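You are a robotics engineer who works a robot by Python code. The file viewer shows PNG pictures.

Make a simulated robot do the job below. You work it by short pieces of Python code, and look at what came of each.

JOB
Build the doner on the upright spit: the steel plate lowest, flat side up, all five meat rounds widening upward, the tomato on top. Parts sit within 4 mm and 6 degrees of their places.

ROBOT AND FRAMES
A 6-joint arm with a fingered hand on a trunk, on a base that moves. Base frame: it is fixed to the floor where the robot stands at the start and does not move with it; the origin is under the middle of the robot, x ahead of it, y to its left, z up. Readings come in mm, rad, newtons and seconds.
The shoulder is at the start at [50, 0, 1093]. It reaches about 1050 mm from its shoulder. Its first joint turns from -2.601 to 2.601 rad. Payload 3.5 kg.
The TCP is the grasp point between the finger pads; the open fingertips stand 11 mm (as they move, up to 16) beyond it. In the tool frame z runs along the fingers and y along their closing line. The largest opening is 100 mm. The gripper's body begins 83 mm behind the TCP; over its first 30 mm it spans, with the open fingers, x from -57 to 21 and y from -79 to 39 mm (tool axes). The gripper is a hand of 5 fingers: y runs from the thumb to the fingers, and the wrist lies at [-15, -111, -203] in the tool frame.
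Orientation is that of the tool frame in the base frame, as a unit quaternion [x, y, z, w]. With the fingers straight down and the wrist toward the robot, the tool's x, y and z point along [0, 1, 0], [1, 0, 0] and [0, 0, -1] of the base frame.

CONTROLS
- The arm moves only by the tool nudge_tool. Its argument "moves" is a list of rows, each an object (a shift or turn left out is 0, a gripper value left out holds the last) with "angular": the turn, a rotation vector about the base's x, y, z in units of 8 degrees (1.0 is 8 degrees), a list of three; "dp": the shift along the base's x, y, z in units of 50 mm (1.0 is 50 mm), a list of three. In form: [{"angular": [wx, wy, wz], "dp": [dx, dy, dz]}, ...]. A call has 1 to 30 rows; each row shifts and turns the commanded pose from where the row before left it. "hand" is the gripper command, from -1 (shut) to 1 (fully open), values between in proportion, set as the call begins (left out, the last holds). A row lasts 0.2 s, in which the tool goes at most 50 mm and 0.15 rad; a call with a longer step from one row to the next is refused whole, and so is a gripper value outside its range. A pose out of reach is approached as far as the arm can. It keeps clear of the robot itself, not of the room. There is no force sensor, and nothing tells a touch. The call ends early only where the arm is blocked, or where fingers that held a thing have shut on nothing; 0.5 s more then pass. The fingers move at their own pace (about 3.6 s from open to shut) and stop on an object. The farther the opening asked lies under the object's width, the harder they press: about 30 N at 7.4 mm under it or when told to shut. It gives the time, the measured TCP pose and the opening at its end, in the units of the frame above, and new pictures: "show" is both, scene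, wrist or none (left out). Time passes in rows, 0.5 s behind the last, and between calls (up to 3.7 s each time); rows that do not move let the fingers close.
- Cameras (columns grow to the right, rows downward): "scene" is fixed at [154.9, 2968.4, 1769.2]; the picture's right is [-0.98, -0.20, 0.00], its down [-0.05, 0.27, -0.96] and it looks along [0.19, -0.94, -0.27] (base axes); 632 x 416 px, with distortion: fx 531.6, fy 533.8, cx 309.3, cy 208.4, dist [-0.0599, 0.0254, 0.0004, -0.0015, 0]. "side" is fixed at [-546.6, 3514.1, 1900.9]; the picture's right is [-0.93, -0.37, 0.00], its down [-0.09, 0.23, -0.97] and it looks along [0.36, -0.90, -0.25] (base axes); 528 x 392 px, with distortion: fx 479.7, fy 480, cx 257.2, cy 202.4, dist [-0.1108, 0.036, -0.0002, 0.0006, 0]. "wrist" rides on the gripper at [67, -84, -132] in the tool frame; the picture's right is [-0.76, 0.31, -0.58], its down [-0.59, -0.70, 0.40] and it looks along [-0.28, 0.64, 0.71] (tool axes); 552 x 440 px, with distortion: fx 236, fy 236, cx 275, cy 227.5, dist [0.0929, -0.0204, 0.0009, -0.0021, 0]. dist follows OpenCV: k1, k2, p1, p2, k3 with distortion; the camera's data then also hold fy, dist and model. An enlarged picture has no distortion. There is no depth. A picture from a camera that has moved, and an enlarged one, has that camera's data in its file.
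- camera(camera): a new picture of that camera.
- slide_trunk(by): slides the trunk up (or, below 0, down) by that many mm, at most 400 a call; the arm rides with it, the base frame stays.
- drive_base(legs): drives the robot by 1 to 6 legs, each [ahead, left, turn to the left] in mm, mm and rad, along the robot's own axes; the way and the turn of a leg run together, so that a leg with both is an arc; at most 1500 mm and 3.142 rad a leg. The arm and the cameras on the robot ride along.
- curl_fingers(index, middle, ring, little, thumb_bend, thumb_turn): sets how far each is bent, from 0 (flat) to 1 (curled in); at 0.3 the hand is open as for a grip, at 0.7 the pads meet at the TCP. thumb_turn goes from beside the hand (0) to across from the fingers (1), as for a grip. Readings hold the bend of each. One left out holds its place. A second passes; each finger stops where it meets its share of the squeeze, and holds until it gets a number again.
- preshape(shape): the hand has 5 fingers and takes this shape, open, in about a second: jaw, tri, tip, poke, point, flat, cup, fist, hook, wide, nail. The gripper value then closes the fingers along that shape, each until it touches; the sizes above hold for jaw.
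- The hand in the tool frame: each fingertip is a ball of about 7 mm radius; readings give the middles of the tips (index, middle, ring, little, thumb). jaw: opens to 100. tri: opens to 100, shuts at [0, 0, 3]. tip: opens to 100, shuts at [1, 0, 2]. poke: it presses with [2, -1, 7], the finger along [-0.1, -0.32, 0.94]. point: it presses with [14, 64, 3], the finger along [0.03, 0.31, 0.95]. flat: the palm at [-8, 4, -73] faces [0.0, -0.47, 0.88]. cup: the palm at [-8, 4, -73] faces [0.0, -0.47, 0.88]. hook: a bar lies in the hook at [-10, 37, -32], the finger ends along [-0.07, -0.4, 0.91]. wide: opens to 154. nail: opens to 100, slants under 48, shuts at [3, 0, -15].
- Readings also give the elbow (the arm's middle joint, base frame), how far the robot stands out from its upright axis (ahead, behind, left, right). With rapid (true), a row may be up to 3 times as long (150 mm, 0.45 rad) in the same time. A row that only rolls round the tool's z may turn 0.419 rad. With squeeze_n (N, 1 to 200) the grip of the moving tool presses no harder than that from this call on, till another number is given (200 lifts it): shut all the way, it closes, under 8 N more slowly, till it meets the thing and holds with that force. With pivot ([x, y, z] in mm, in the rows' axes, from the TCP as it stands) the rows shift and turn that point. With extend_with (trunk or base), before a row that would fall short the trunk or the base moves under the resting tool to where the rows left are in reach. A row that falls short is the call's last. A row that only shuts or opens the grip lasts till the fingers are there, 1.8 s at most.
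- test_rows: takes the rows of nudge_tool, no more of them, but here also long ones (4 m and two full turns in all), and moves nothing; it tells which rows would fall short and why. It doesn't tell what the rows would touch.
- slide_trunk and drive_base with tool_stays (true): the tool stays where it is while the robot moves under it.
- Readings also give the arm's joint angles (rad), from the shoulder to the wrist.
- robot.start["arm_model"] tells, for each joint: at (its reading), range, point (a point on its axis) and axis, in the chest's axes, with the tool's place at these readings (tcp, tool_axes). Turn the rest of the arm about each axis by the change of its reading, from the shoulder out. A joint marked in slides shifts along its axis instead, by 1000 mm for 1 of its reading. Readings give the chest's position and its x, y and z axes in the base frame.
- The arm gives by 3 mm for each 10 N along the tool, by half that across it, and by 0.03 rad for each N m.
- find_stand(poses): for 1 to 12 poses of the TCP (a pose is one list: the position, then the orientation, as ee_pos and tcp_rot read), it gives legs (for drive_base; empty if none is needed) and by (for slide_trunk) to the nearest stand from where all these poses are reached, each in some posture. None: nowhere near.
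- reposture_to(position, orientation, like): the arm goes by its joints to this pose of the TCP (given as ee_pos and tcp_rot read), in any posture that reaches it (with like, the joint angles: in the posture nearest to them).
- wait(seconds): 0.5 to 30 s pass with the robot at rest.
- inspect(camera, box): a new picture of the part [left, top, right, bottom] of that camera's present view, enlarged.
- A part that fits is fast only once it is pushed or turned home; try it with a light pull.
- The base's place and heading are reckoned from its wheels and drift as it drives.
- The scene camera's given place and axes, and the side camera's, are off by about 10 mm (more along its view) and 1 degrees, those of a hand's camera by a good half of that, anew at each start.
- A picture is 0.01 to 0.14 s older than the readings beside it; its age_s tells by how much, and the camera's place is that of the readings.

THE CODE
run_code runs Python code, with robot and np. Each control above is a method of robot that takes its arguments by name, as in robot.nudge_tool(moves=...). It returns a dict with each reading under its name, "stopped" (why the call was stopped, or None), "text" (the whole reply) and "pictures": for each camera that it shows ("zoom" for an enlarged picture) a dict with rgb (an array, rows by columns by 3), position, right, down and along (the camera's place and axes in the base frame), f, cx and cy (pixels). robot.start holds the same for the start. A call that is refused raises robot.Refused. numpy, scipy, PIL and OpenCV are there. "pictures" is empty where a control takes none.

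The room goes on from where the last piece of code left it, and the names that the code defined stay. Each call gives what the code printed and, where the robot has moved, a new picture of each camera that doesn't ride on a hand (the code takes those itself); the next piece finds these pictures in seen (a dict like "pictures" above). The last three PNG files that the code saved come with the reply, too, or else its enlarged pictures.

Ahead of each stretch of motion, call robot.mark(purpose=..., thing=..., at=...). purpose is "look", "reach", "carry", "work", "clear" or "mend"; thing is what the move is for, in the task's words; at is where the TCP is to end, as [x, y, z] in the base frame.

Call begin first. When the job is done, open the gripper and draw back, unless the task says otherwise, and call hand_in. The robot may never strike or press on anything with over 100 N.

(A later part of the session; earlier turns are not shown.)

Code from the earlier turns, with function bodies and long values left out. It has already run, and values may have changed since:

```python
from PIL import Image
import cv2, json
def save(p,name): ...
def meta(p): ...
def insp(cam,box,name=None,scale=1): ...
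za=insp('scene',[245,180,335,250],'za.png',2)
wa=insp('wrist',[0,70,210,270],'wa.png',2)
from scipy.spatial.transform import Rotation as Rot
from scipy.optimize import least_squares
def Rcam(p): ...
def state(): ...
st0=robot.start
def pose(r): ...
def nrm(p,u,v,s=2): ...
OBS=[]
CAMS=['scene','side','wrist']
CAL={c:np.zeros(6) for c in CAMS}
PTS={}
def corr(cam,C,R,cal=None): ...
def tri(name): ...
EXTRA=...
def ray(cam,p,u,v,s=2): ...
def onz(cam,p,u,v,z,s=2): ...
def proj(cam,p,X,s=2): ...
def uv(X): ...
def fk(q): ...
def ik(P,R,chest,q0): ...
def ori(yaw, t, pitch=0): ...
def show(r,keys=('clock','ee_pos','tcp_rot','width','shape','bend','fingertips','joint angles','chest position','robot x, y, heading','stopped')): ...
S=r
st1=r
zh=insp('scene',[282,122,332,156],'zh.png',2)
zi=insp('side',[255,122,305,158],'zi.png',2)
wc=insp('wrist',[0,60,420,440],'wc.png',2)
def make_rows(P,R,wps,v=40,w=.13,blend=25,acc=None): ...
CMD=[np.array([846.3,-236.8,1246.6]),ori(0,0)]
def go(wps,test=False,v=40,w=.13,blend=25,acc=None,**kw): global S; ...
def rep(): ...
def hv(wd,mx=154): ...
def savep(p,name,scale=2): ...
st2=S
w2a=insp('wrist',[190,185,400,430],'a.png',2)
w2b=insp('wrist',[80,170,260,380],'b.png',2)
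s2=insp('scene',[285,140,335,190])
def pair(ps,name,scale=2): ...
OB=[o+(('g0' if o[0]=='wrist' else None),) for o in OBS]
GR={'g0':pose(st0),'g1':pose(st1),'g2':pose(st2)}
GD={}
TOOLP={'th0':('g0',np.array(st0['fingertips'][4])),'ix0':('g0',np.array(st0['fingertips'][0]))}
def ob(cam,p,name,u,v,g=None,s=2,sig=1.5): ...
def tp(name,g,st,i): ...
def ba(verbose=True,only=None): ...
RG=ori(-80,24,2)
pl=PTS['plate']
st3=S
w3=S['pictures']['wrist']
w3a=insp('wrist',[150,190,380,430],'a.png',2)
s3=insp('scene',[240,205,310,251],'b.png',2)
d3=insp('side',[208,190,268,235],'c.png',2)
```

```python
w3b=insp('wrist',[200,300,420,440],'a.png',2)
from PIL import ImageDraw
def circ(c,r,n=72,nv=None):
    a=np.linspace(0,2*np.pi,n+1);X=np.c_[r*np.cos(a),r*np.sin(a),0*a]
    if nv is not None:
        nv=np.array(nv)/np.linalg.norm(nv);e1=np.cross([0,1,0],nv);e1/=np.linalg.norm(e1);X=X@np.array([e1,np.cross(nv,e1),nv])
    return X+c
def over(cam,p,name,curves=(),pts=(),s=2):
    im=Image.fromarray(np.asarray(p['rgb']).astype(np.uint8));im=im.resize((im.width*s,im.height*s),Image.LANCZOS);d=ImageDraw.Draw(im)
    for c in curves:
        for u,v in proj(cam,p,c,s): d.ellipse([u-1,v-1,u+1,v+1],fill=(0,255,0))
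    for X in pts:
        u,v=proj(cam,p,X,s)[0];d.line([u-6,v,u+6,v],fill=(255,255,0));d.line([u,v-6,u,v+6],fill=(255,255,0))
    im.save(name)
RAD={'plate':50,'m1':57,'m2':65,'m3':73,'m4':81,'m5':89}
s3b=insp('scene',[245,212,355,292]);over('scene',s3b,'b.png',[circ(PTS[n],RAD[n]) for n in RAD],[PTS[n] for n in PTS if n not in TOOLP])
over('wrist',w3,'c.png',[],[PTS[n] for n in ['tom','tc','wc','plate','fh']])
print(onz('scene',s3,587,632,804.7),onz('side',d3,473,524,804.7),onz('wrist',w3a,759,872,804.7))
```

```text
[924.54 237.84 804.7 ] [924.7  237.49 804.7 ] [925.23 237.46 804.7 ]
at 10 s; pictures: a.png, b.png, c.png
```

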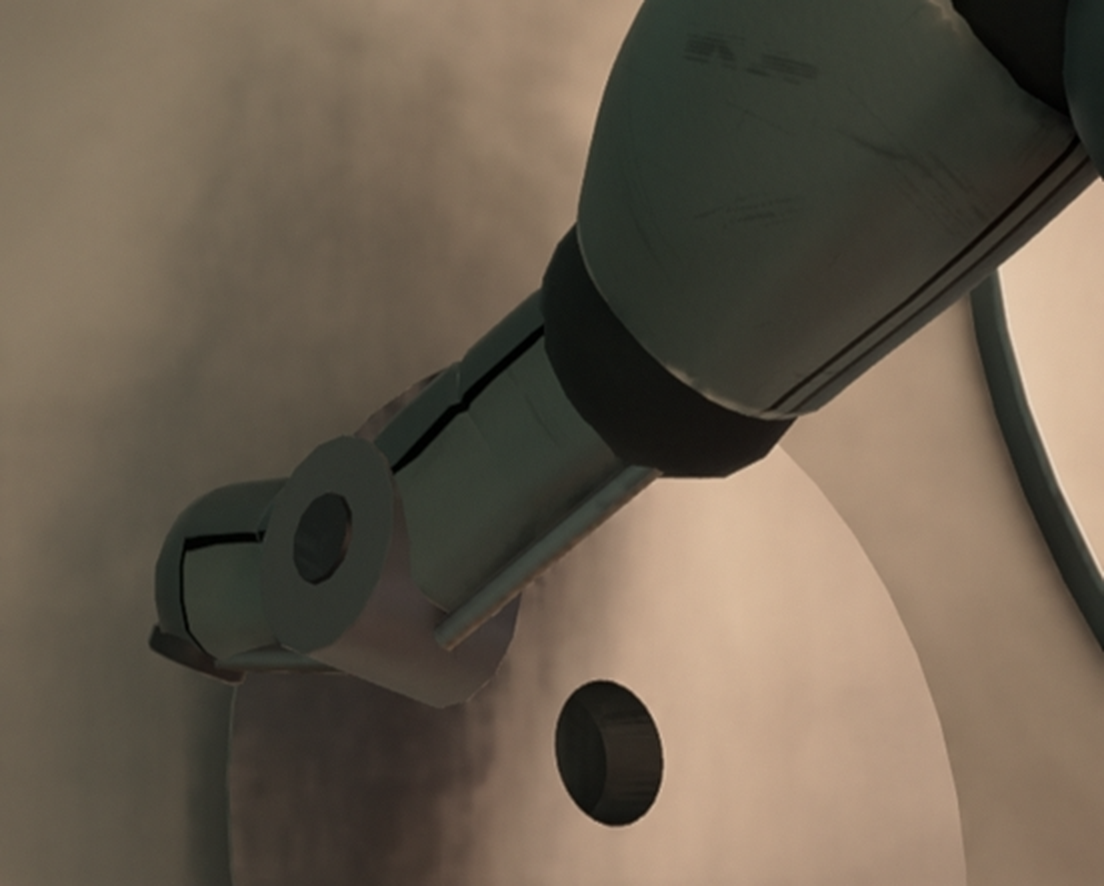

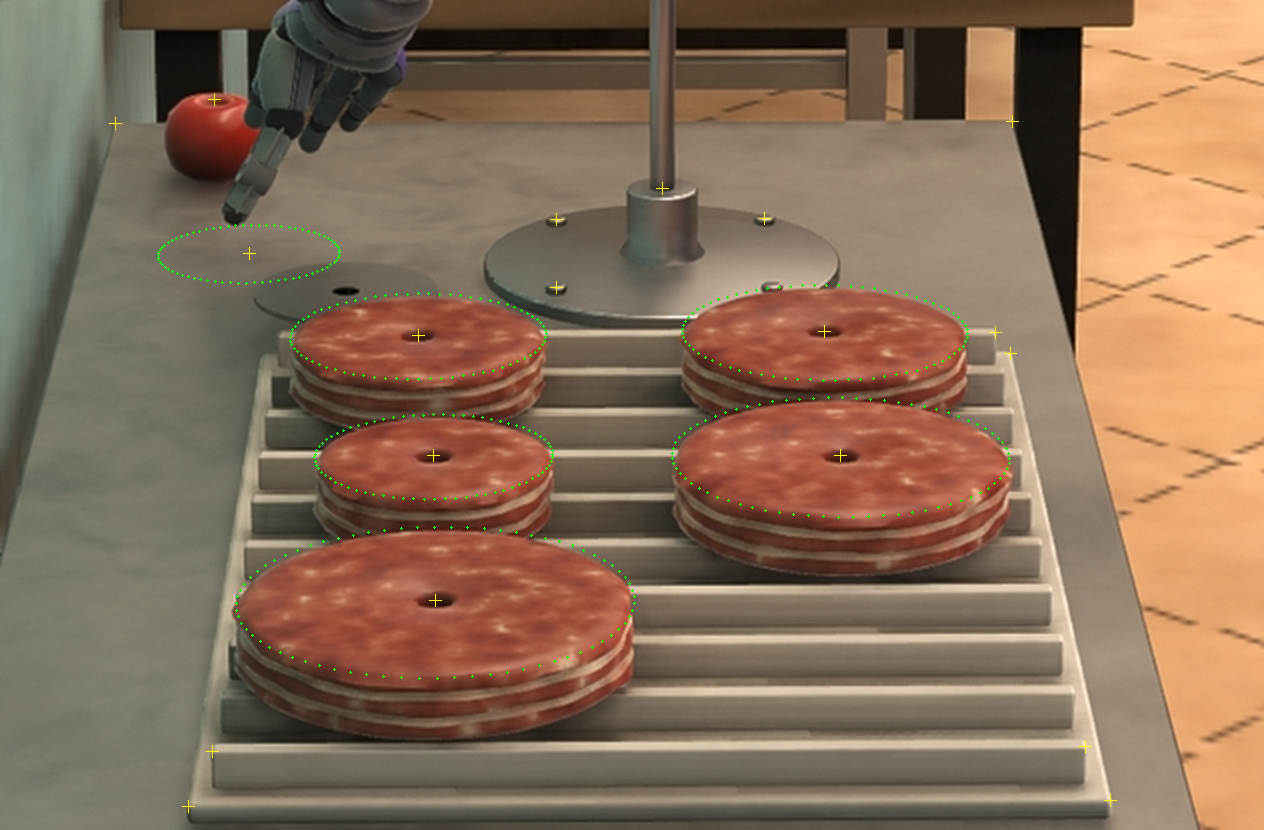

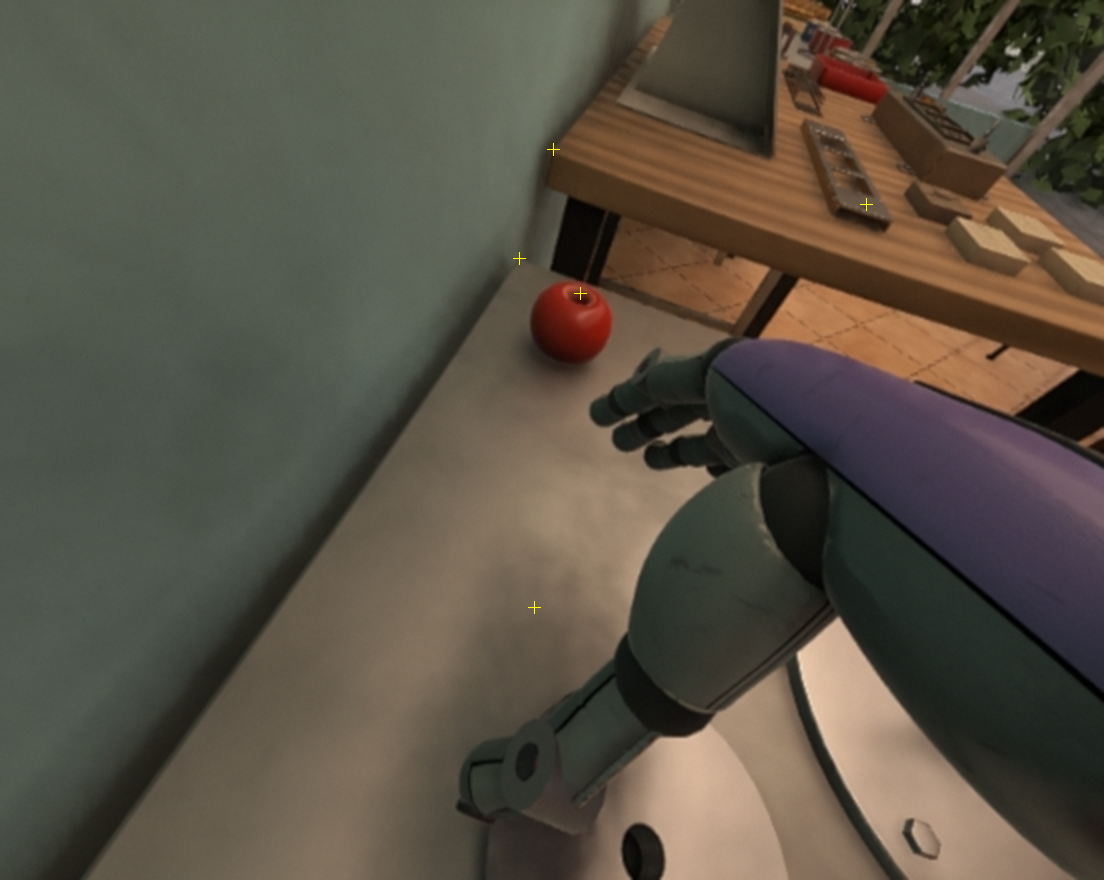

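```python
GR['g3']=pose(st3);PTS['plate2']=np.array([925,237.5,804.7])
ob('scene',s3,'plate2',587,632);ob('side',d3,'plate2',473,524,sig=2);ob('wrist',w3b,'plate2',609,753,g='g3',sig=2)
ob('wrist',w3,'b3',923,838,g='g3',sig=1.5);ob('wrist',w3,'tom',580,295,g='g3');ob('wrist',w3,'tc',520,260,g='g3');ob('wrist',w3,'wc',553,151,g='g3')
tp('th3','g3',st3,4);tp('ri3','g3',st3,2);tp('li3','g3',st3,3);tp('mi3','g3',st3,1)
ob('scene',s3,'th3',395,494,sig=3);ob('scene',s3,'ri3',525,373,sig=2.5);ob('scene',s3,'li3',594,339,sig=2.5);ob('side',d3,'th3',339,423,sig=3);ob('side',d3,'ri3',474,349,sig=2.5);ob('side',d3,'mi3',438,339,sig=2.5);ob('side',d3,'li3',518,326,sig=2.5)
ba(only=['plate2','tip','root','tc','tom','m1','m2','m3','m4','m5','rb1','rk3'])
pl=PTS['plate2']
print('hole dia',np.linalg.norm(onz('wrist',w3b,603,680,pl[2])-onz('wrist',w3b,616,826,pl[2])),np.linalg.norm(onz('wrist',w3b,555,750,pl[2])-onz('wrist',w3b,663,757,pl[2])))
print('rim',[np.linalg.norm(onz('wrist',w3b,*c,pl[2])-pl).round(1) for c in [(230,800),(960,820),(877,570),(400,395)]])
```

```text
scene [  2.4  -11.02 -12.75] [ 0.19 -0.25 -0.4 ] sd [5.98 5.64 5.6 ] [0.1  0.11 0.09]
side [ 12.69 -11.75   6.13] [-0.73  0.1   0.42] sd [8.06 6.88 7.37] [0.1  0.12 0.1 ]
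wrist [-2.94 -1.79 -1.42] [0.01 0.12 0.04] sd [0.67 0.7  1.3 ] [0.12 0.12 0.13]
g0 [-1.95 -1.18  0.14] [-0.01 -0.01  0.17]
g1 [-0.15 -0.35 -0.42] [-0.08  0.04  0.01]
g2 [ 0.41  0.21 -0.26] [-0.04 -0.07 -0.06]
g3 [-0.2   0.17  0.52] [-0.03 -0.01 -0.  ]
m1 [789.83 564.95 840.17] [2.51 6.32 2.51]
m2 [841.05 400.3  840.56] [2.38 6.13 2.31]
m3 [640.26 346.25 839.6 ] [1.92 6.03 2.24]
m4 [599.47 520.85 839.63] [2.07 6.23 2.46]
m5 [742.95 741.06 840.2 ] [2.81 7.02 2.97]
plate2 [924.62 238.45 803.98] [0.82 1.19 0.94]
rb1 [568.65 235.62 806.5 ] [1.96 7.22 2.65]
rk3 [563.24 216.55 788.39] [1.95 7.29 2.7 ]
root [778.54 103.59 830.28] [0.74 1.2  0.99]
tc [1164.59 -100.62  779.49] [1.08 1.34 1.26]
tip [ 778.63  103.51 1095.46] [0.7  1.2  0.86]
tom [1074.25  -12.26  827.36] [0.88 1.18 1.08]
rms 0.38825632985439695 []
hole dia 14.915992215251002 14.972240668859598
rim [np.float64(49.9), np.float64(49.6), np.float64(50.0), np.float64(50.1)]
at 10 s; pictures: none, as the robot has not moved
```

```python
RP=ori(-45,24,2)
def hdir(yaw): a=np.radians(yaw);return np.array([-np.sin(a),np.cos(a),0])
def ydir(yaw): a=np.radians(yaw);return np.array([np.cos(a),np.sin(a),0])
G=np.array([pl[0],pl[1],799.0])+1.0*hdir(-45)+0.5*ydir(-45)
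robot.mark(purpose='reach',thing='steel plate',at=G.tolist())
go([(G+[0,0,48],RP),(G,None)],v=25,blend=8,show='wrist')
w4=insp('wrist',[170,170,390,430]);over('wrist',w4,'a.png',[circ(pl,50),circ(pl,7.5,16)])
s4=insp('scene',[245,212,315,258],'b.png',2)
```

```text
t 11.9 pos [926.6 237.8 801.2] err [ 0.92 -1.    2.2 ] [ 0.07  0.24 -0.06] w 121.5 q [-0.408, 1.391, 0.0, 0.164, -0.653, -0.864, 1.63] chest [144.6, 0.6, 1093.2]
  tips [[5.8, 66.0, -5.7], [-11.6, 67.3, -1.9], [-28.4, 66.1, -5.3], [-43.1, 63.1, -26.9], [-0.3, -68.1, -2.9]] [0.25, 0.24, 0.24, 0.18, 0.0, 1.0]
at 12 s; pictures: scene, side, a.png, b.png
```

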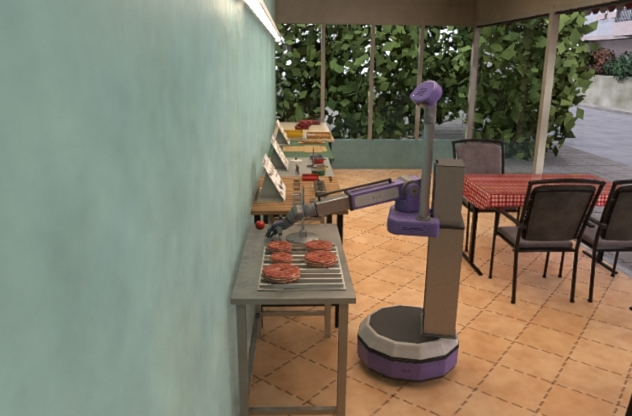

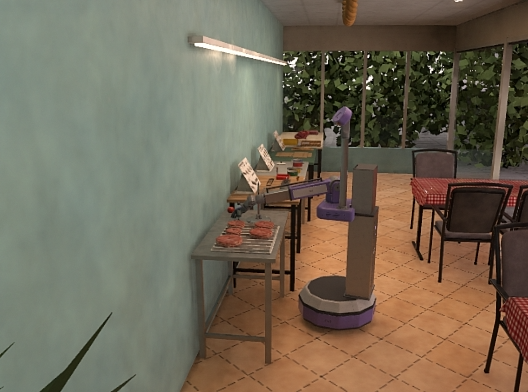

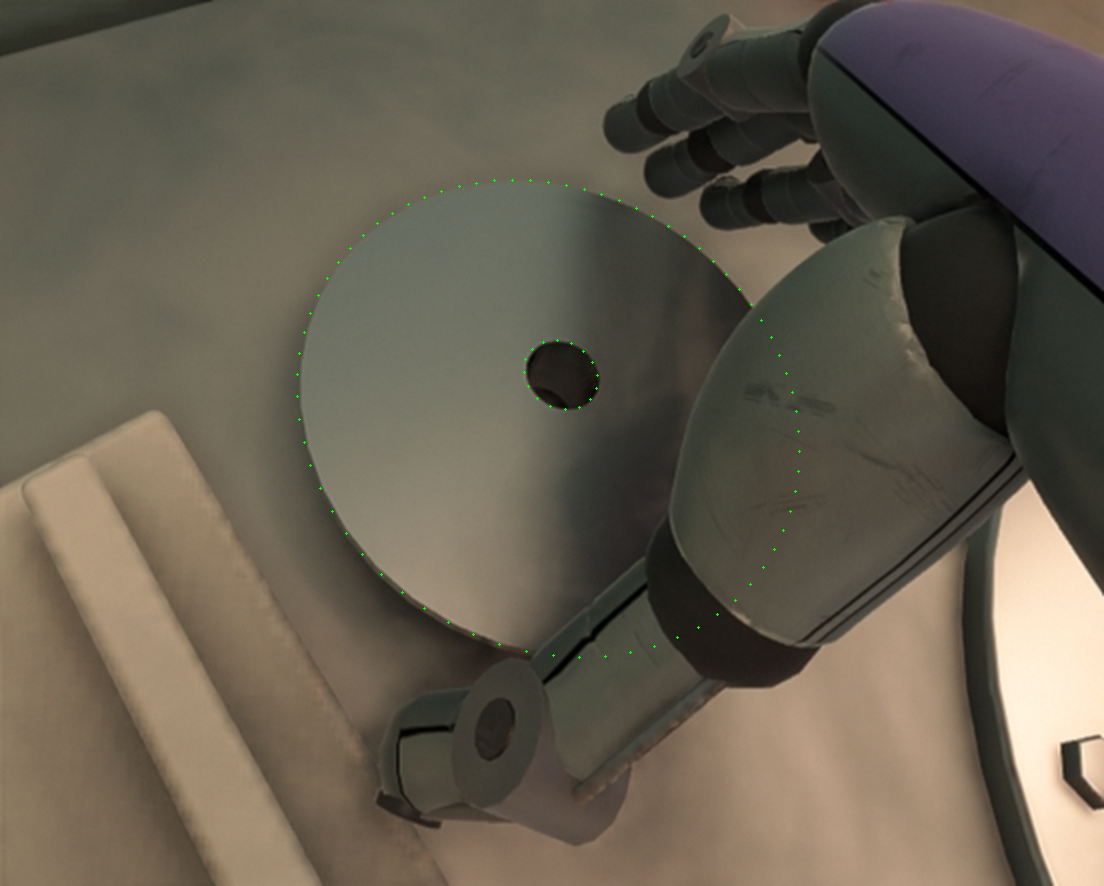

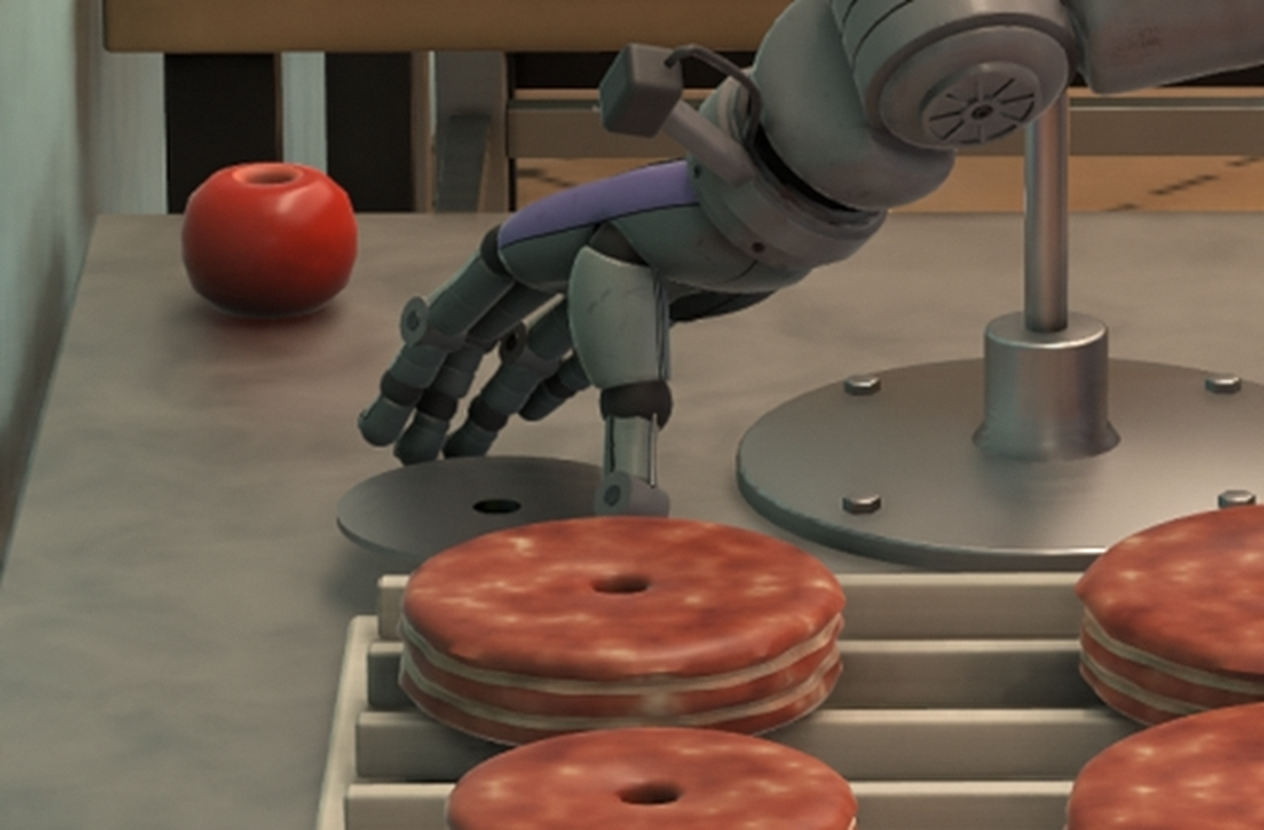

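```python
def grip(wd,n=1,dp=None,**kw):
    global S
    rows=[{} for _ in range(n)]
    if dp is not None: rows=[{'dp':(np.array(dp)/50).tolist()}]+rows;CMD[0]=CMD[0]+np.array(dp)
    rows=[r if r else {'dp':[0,0,0],'angular':[0,0,0]} for r in rows]
    S=robot.nudge_tool(moves=rows,hand=hv(wd),**kw);rep()
    if S['stopped']: print(S['text'])
grip(76,n=6,dp=[0,0,-1.7],squeeze_n=20)
w5=insp('wrist',[170,170,390,430]);over('wrist',w5,'a.png',[circ(pl,50),circ(pl,7.5,16)])
s5=insp('scene',[245,212,315,258],'b.png',2)
```

```text
t 13.8 pos [926.8 237.5 802. ] err [ 1.12 -1.3   4.7 ] [ 0.09  0.01 -0.3 ] w 78.3 q [-0.408, 1.389, 0.0, 0.164, -0.658, -0.862, 1.637] chest [143.5, 2.5, 1093.5]
  tips [[6.6, 43.3, 3.2], [-13.4, 50.0, 3.6], [-27.7, 41.7, -0.2], [-42.5, 41.4, -15.6], [0.3, -42.1, 3.0]] [0.41, 0.36, 0.42, 0.44, 0.39, 0.99]
at 14 s; pictures: scene, side, a.png, b.png
```

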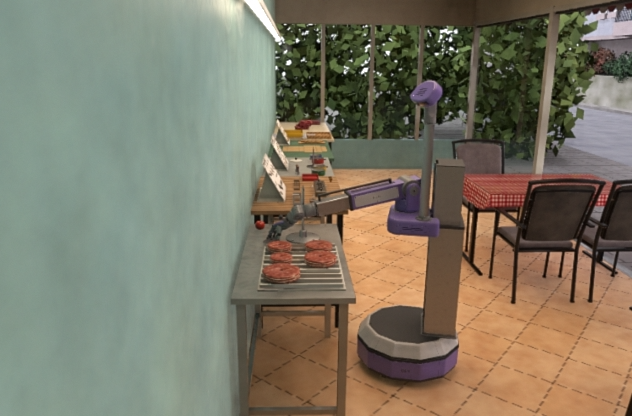

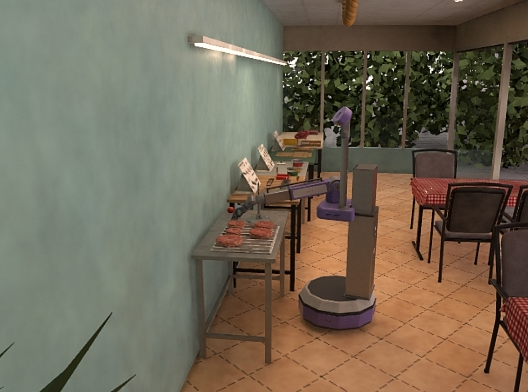

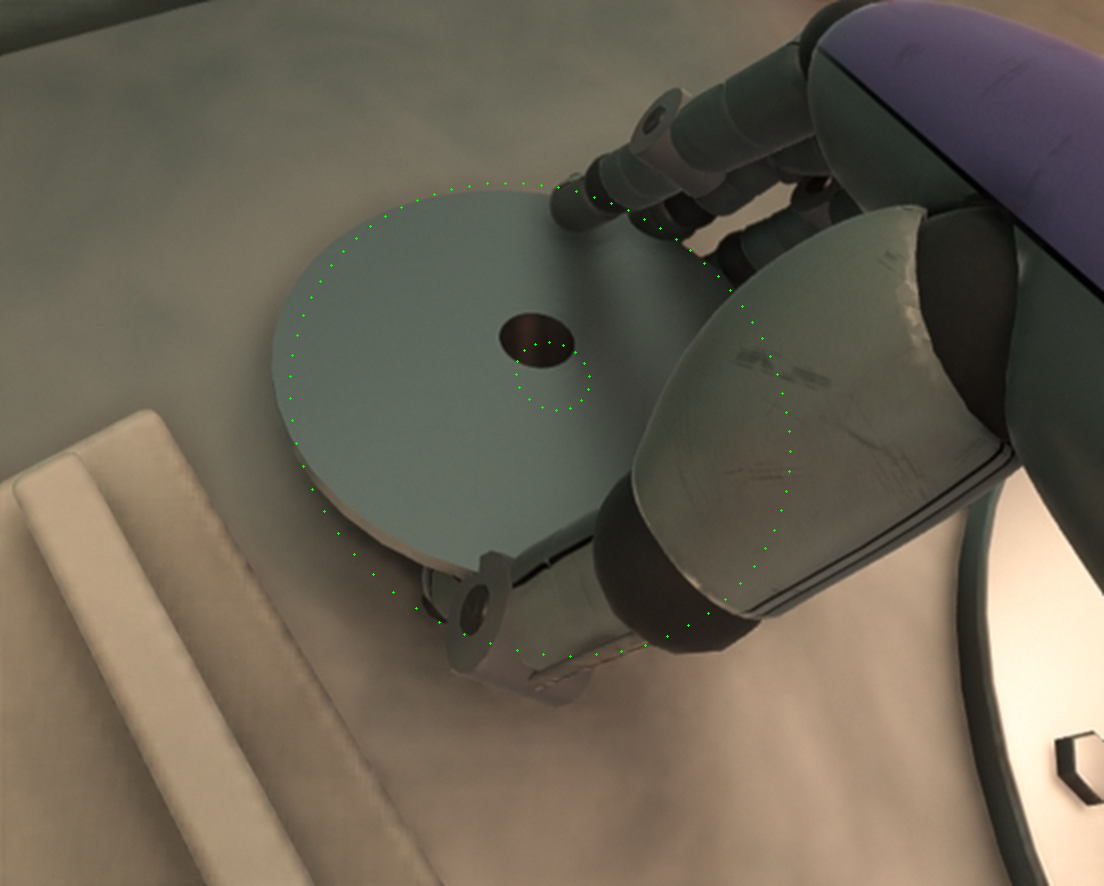

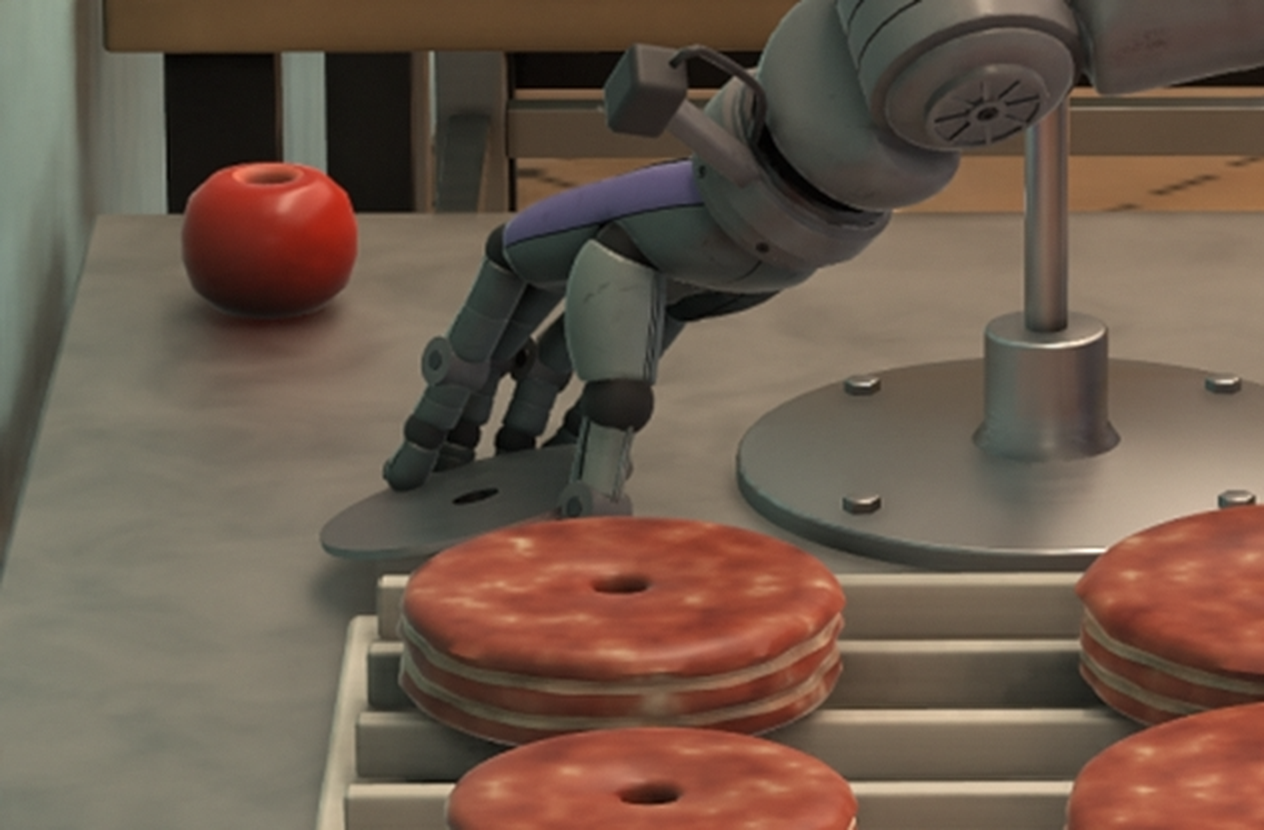

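```python
def fitdisc(obs,c0,prior_n=None,verbose=True):
    # obs: (cam,pic,(u,v),radius,depth below top)
    rays=[(ray(o[0],o[1],*o[2]),o[3],o[4] if len(o)>4 else 0) for o in obs]
    def f(x):
        n=np.r_[x[3:5],1];n/=np.linalg.norm(n);r=[]
        for (C,d),rad,dz in rays:
            c=x[:3]-dz*n
            if rad==0:
                e=(c-C)-d*((c-C)@d);r+=list(e*1.5);continue
            X=C+d*((c-C)@n)/(d@n);e=X-c;l=np.linalg.norm(e);tg=np.cross(n,e/l);m=np.cross(d,tg);m/=np.linalg.norm(m)
            r.append((l-rad)*abs(m@e/l))
        if prior_n is not None: r+=list((n-prior_n)[:2]*10)
        return r
    s=least_squares(f,np.r_[c0,0,0]);n=np.r_[s.x[3:5],1];n/=np.linalg.norm(n)
    if verbose: print('c',s.x[:3],'n',n,'tilt',np.degrees(np.arccos(n[2])).round(1),'res',s.fun.round(1))
    return s.x[:3],n
o=[('wrist',w5,c,50) for c in [(500,190),(400,207),(320,256),(273,350),(296,445),(370,523),(460,567)]]+[('wrist',w5,(537,340),0),('scene',s5,(475,496),0),('scene',s5,(320,538),50),('scene',s5,(500,455),50),('scene',s5,(560,445),50),('scene',s5,(360,502),50)]
c,n=fitdisc(o,pl)
P,R=pose(S)
for nm,t in zip('index middle ring little thumb'.split(),S['fingertips']):
    X=P+R@t;e=X-c;print(nm,X,'above top',(e@n).round(1),'radial',np.linalg.norm(e-n*(e@n)).round(1))
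print('n tool',R.T@n,'c tool',R.T@(c-P))
print(onz('wrist',w4,155,411,788),onz('wrist',w5,148,408,788),onz('wrist',w4,25,485,806),onz('wrist',w4,88,455,806),uv(onz('wrist',w4,25,485,806)),uv(onz('wrist',w4,88,455,806)))
print(fk(np.array(S['joint angles']))[0]+[144.6,.5,1092.2])
```

```text
c [931.42 239.51 806.93] n [ 0.24 -0.03  0.97] tilt 14.2 res [ 0.6  0.2 -0.1  0.2  0.2  0.1  0.2 -0.2  0.3 -0.2  0.1  0.   0.  -0.1 -0.2  0.1 -0.7]
index [962.45 211.89 803.23] above top 4.9 radial 41.4
middle [954.5  194.19 794.94] above top -4.5 radial 52.1
ring [938.34 189.76 792.3 ] above top -10.8 radial 51.2
little [923.86 176.25 800.31] above top -6.1 radial 63.8
thumb [898.33 268.4  797.97] above top -17.7 radial 41.2
n tool [ 0.53  0.23 -0.82] c tool [ 6.28  1.99 -2.53]
[951.3  309.24 788.  ] [952.44 309.21 788.  ] [936.71 329.15 806.  ] [938.28 320.15 806.  ] [987.32 104.79 806.  ] [986.77  95.66 806.  ]
[926.42 236.41 801.46]
at 14 s; pictures: none, as the robot has not moved
```

```python
robot.mark(purpose='mend',thing='steel plate',at=[924,241,798])
grip(120,n=5)
w6=insp('wrist',[170,170,390,430]);over('wrist',w6,'a.png',[circ(pl,50),circ(pl,7.5,16)])
s6=insp('scene',[245,212,315,258],'b.png',2)
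print(fk(np.array(S['joint angles']))[0]+[144.6,.5,1092.2])
```

```text
t 16.2 pos [926.2 236.8 800.4] err [ 0.52 -2.    3.1 ] [ 0.13  0.14 -0.17] w 120.0 q [-0.408, 1.389, 0.0, 0.164, -0.654, -0.864, 1.634] chest [143.8, 2.9, 1093.4]
  tips [[5.7, 66.7, -6.4], [-10.8, 66.8, -1.9], [-27.2, 66.9, -5.3], [-43.3, 63.2, -26.9], [-0.1, -68.7, -2.8]] [0.25, 0.24, 0.24, 0.18, 0.0, 1.0]
[925.8  236.58 800.91]
at 16 s; pictures: scene, side, a.png, b.png
```

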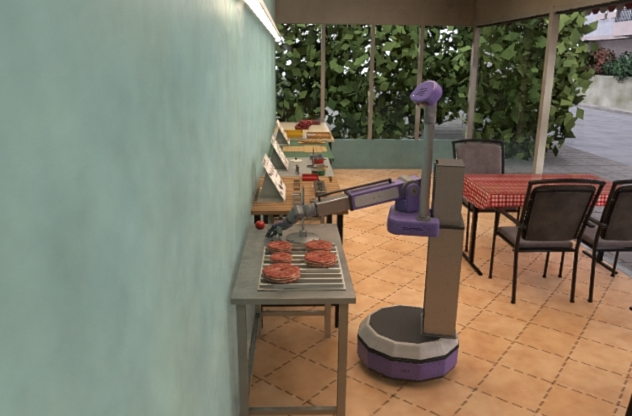

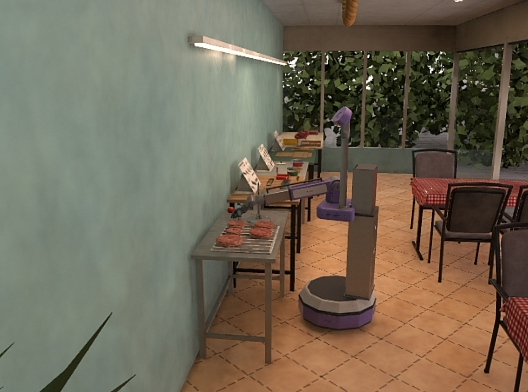

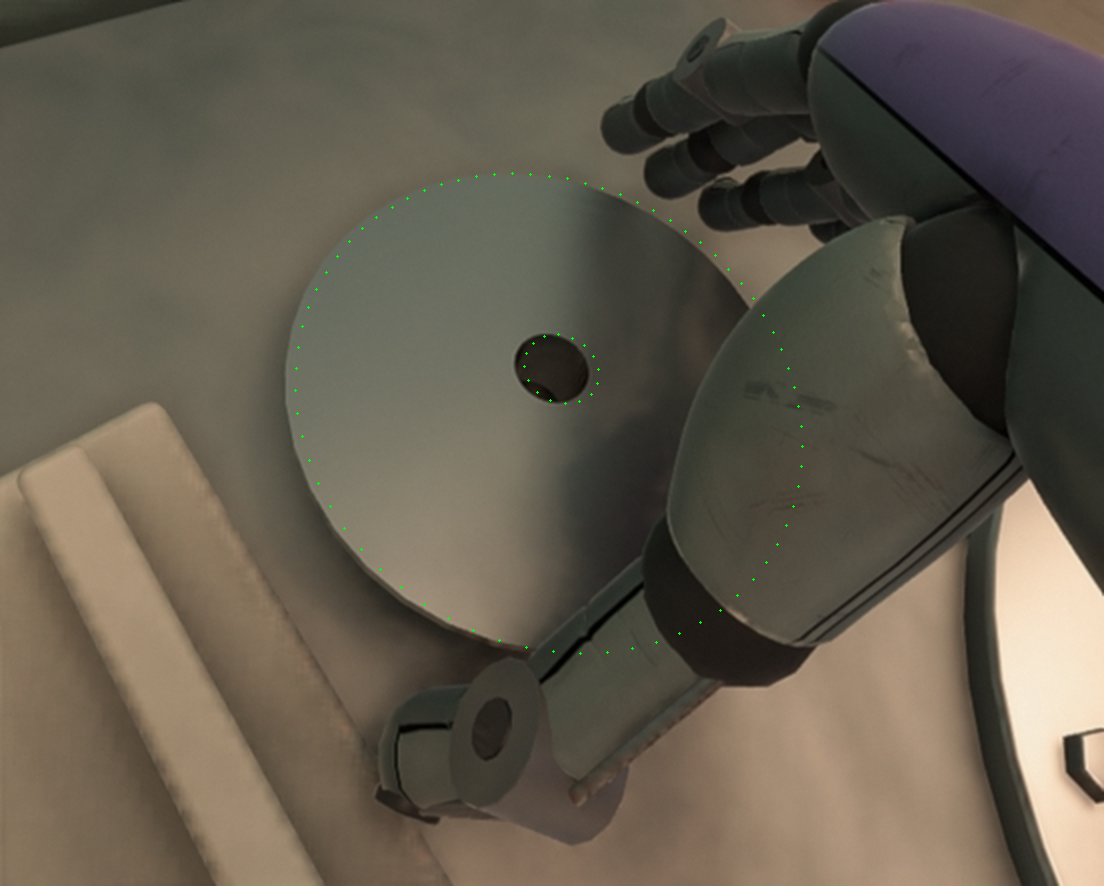

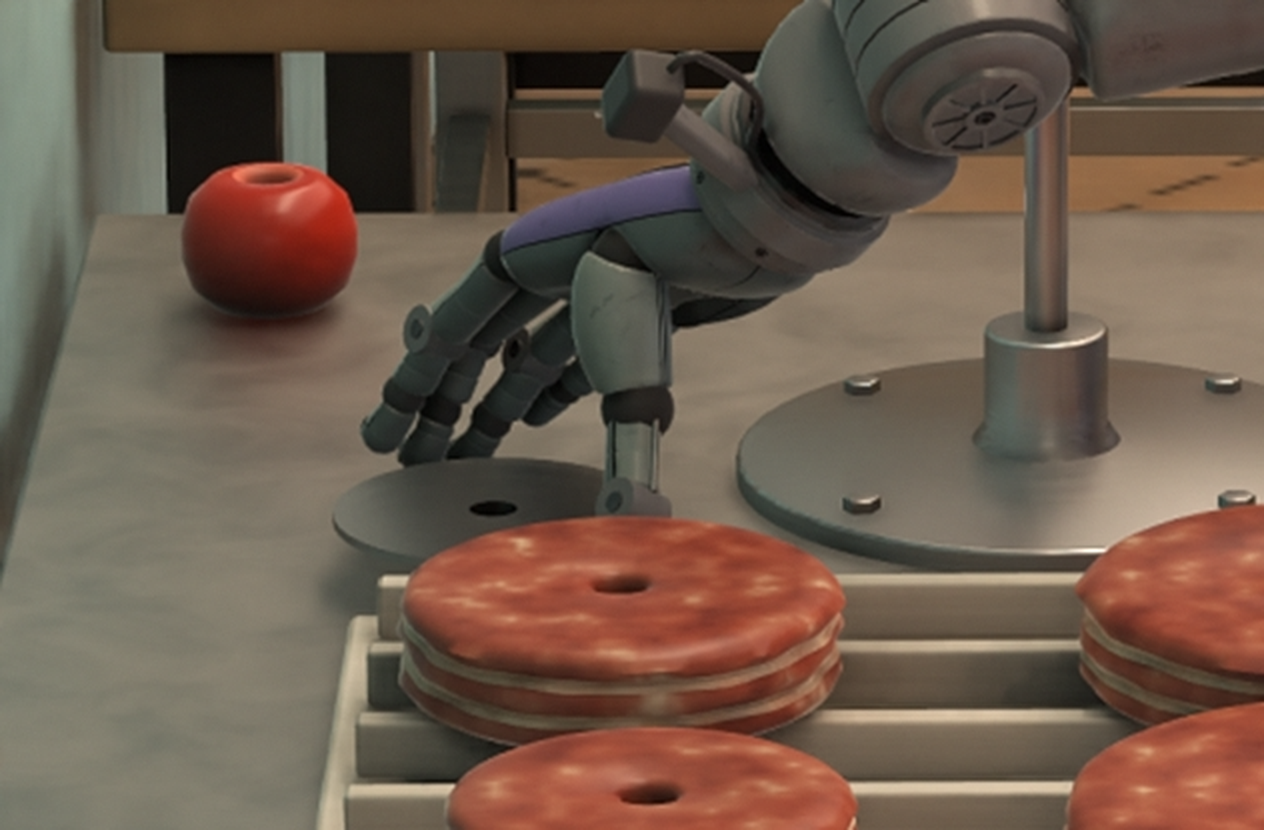

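```python
o=[('wrist',w6,c,50) for c in [(510,172),(400,199),(320,271),(286,380),(302,465),(690,240),(600,191)]]+[('wrist',w6,(552,369),0)]
c,n=fitdisc(o,pl,prior_n=np.array([0,0,1.]))
pl=onz('wrist',w6,552,369,804);print(pl,onz('scene',s6,493,508,804))
def off(): return pose(S)[0]-CMD[0]
G=np.array([pl[0],pl[1],795.7])+4.0*hdir(-45)-1.0*ydir(-45);print(G,off())
go([(G-off(),ori(-45,25,0))],v=10)
w7=insp('wrist',[170,170,390,430]);over('wrist',w7,'a.png',[circ(pl,50),circ(pl,7.5,16)])
s7=insp('scene',[245,212,315,258],'b.png',2)
print(fk(np.array(S['joint angles']))[0]+[144.6,.5,1092.2])
```

```text
c [925.75 239.66 802.56] n [-0.01  0.01  1.  ] tilt 0.8 res [ 0.4 -0.1 -0.1  0.2 -0.1  0.1 -0.3  0.  -0.   0.  -0.1  0.1]
[925.19 240.39 804.  ] [925.13 241.19 804.  ]
[927.31 243.93 795.7 ] [ 0.52 -2.    3.1 ]
t 17.2 pos [929.2 244.7 795.3] err [ 2.41 -1.23  2.7 ] [ 0.09  0.3  -0.27] w 120.0 q [-0.407, 1.386, 0.0, 0.169, -0.613, -0.853, 1.628] chest [143.7, 2.8, 1093.4]
  tips [[5.7, 64.7, -5.6], [-10.8, 66.8, -1.9], [-27.2, 66.9, -5.3], [-43.3, 63.2, -26.9], [-0.1, -68.7, -2.8]] [0.25, 0.24, 0.24, 0.18, 0.0, 1.0]
[928.1  244.59 795.84]
at 17 s; pictures: scene, side, a.png, b.png
```

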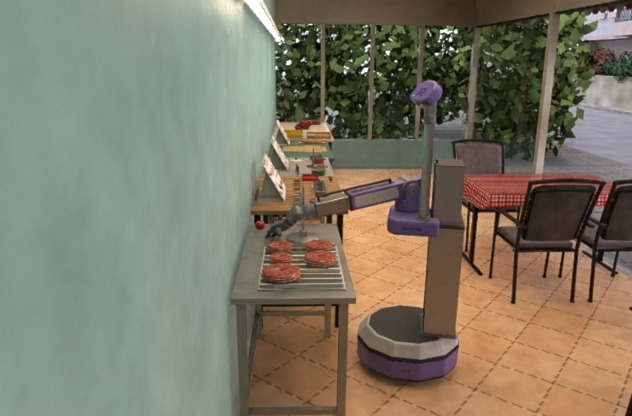

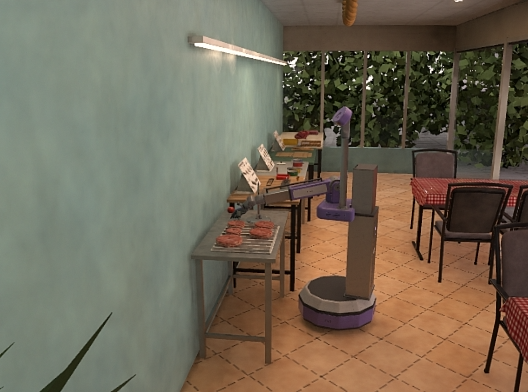

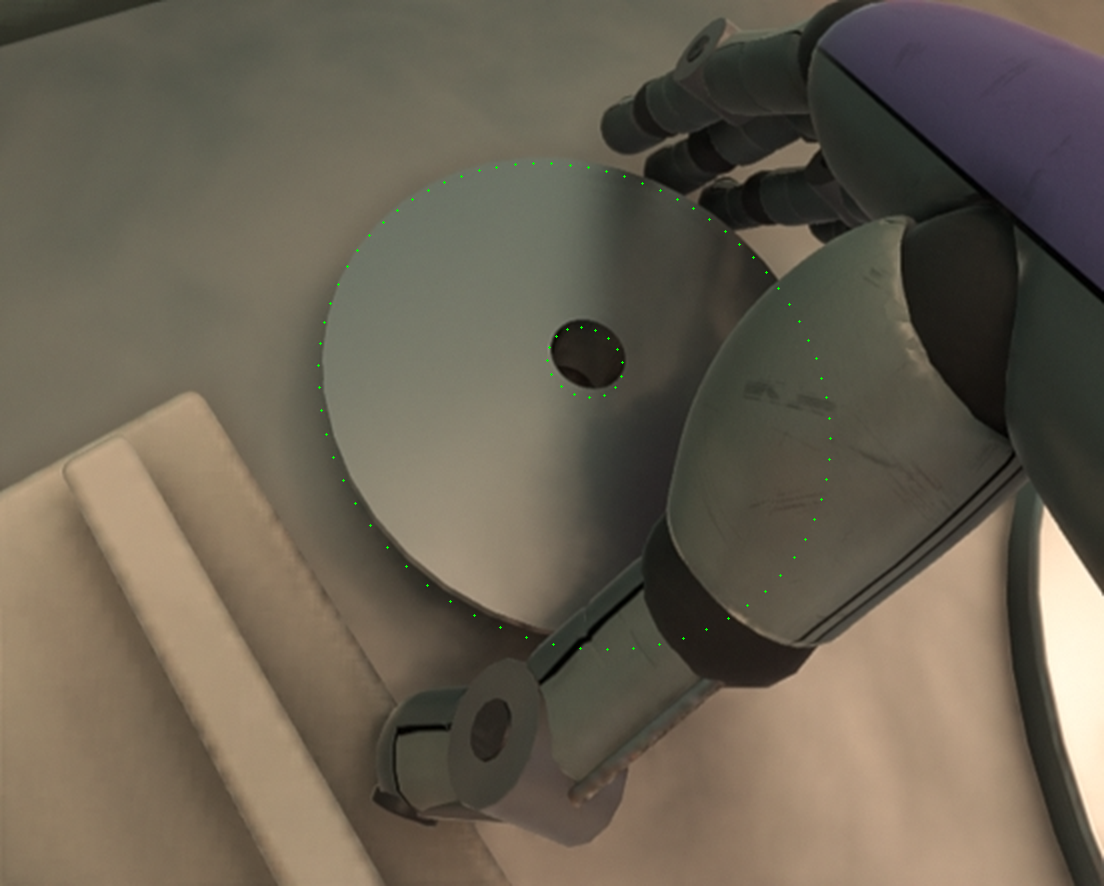

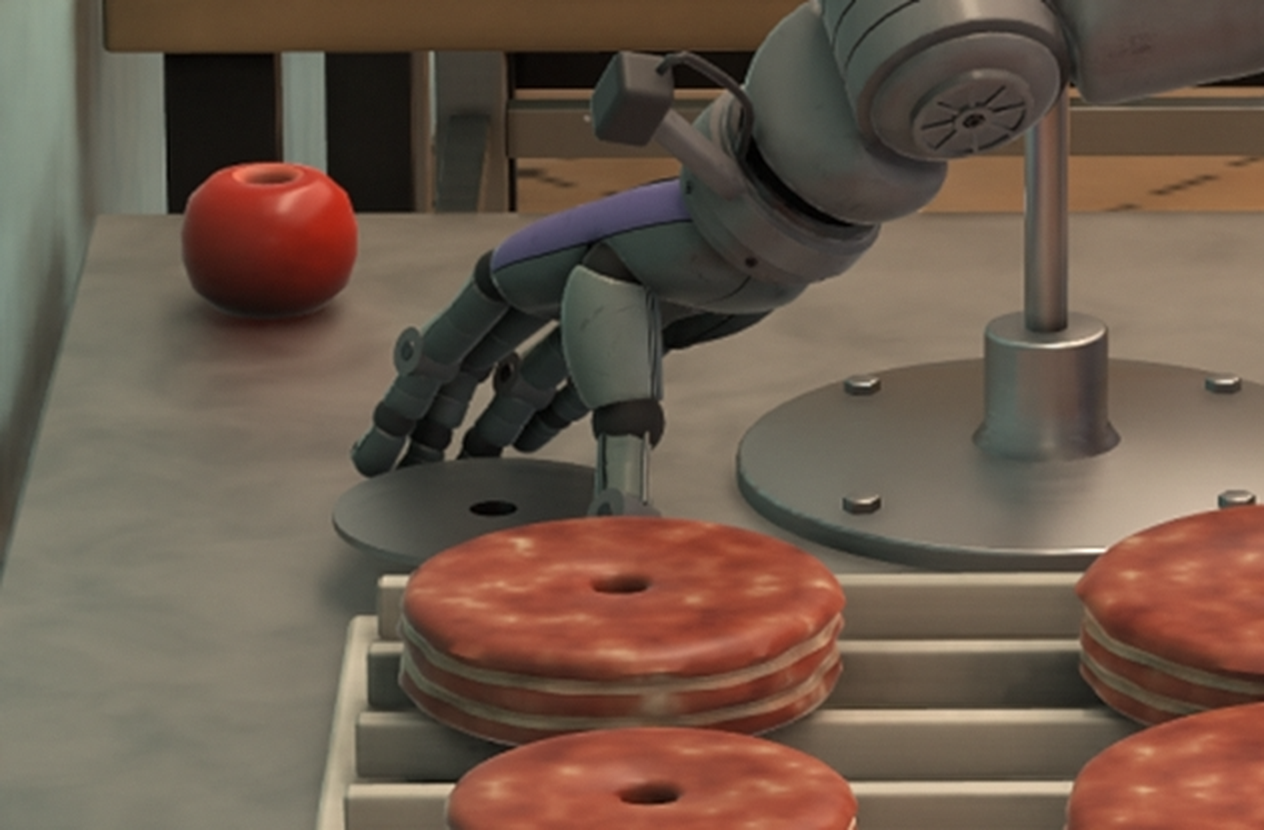

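```python
P,R=pose(S);print(R.T@(onz('wrist',w7,588,354,804)-P))
def curl(**kw):
    global S
    S=robot.curl_fingers(**kw);rep()
    if S['stopped']: print(S['text'])
curl(index=0.39,middle=0.40,thumb_bend=0.37)
w8=insp('wrist',[170,170,390,430]);over('wrist',w8,'a.png',[circ(pl,50),circ(pl,7.5,16)])
s8=insp('scene',[245,212,315,258],'b.png',2)
```

```text
[ -1.7    2.05 -10.38]
t 18.5 pos [927.5 246.  797.4] err [0.71 0.07 4.8 ] [ 0.41  0.46 -0.35] w 100.2 q [-0.407, 1.391, 0.0, 0.169, -0.602, -0.859, 1.623] chest [143.1, 2.7, 1093.5]
  tips [[6.1, 47.9, 1.6], [-11.1, 40.2, 4.4], [-27.2, 66.9, -5.3], [-43.3, 63.2, -26.9], [-2.2, -67.1, -1.0]] [0.38, 0.43, 0.24, 0.18, 0.05, 0.99]
at 19 s; pictures: scene, side, a.png, b.png
```

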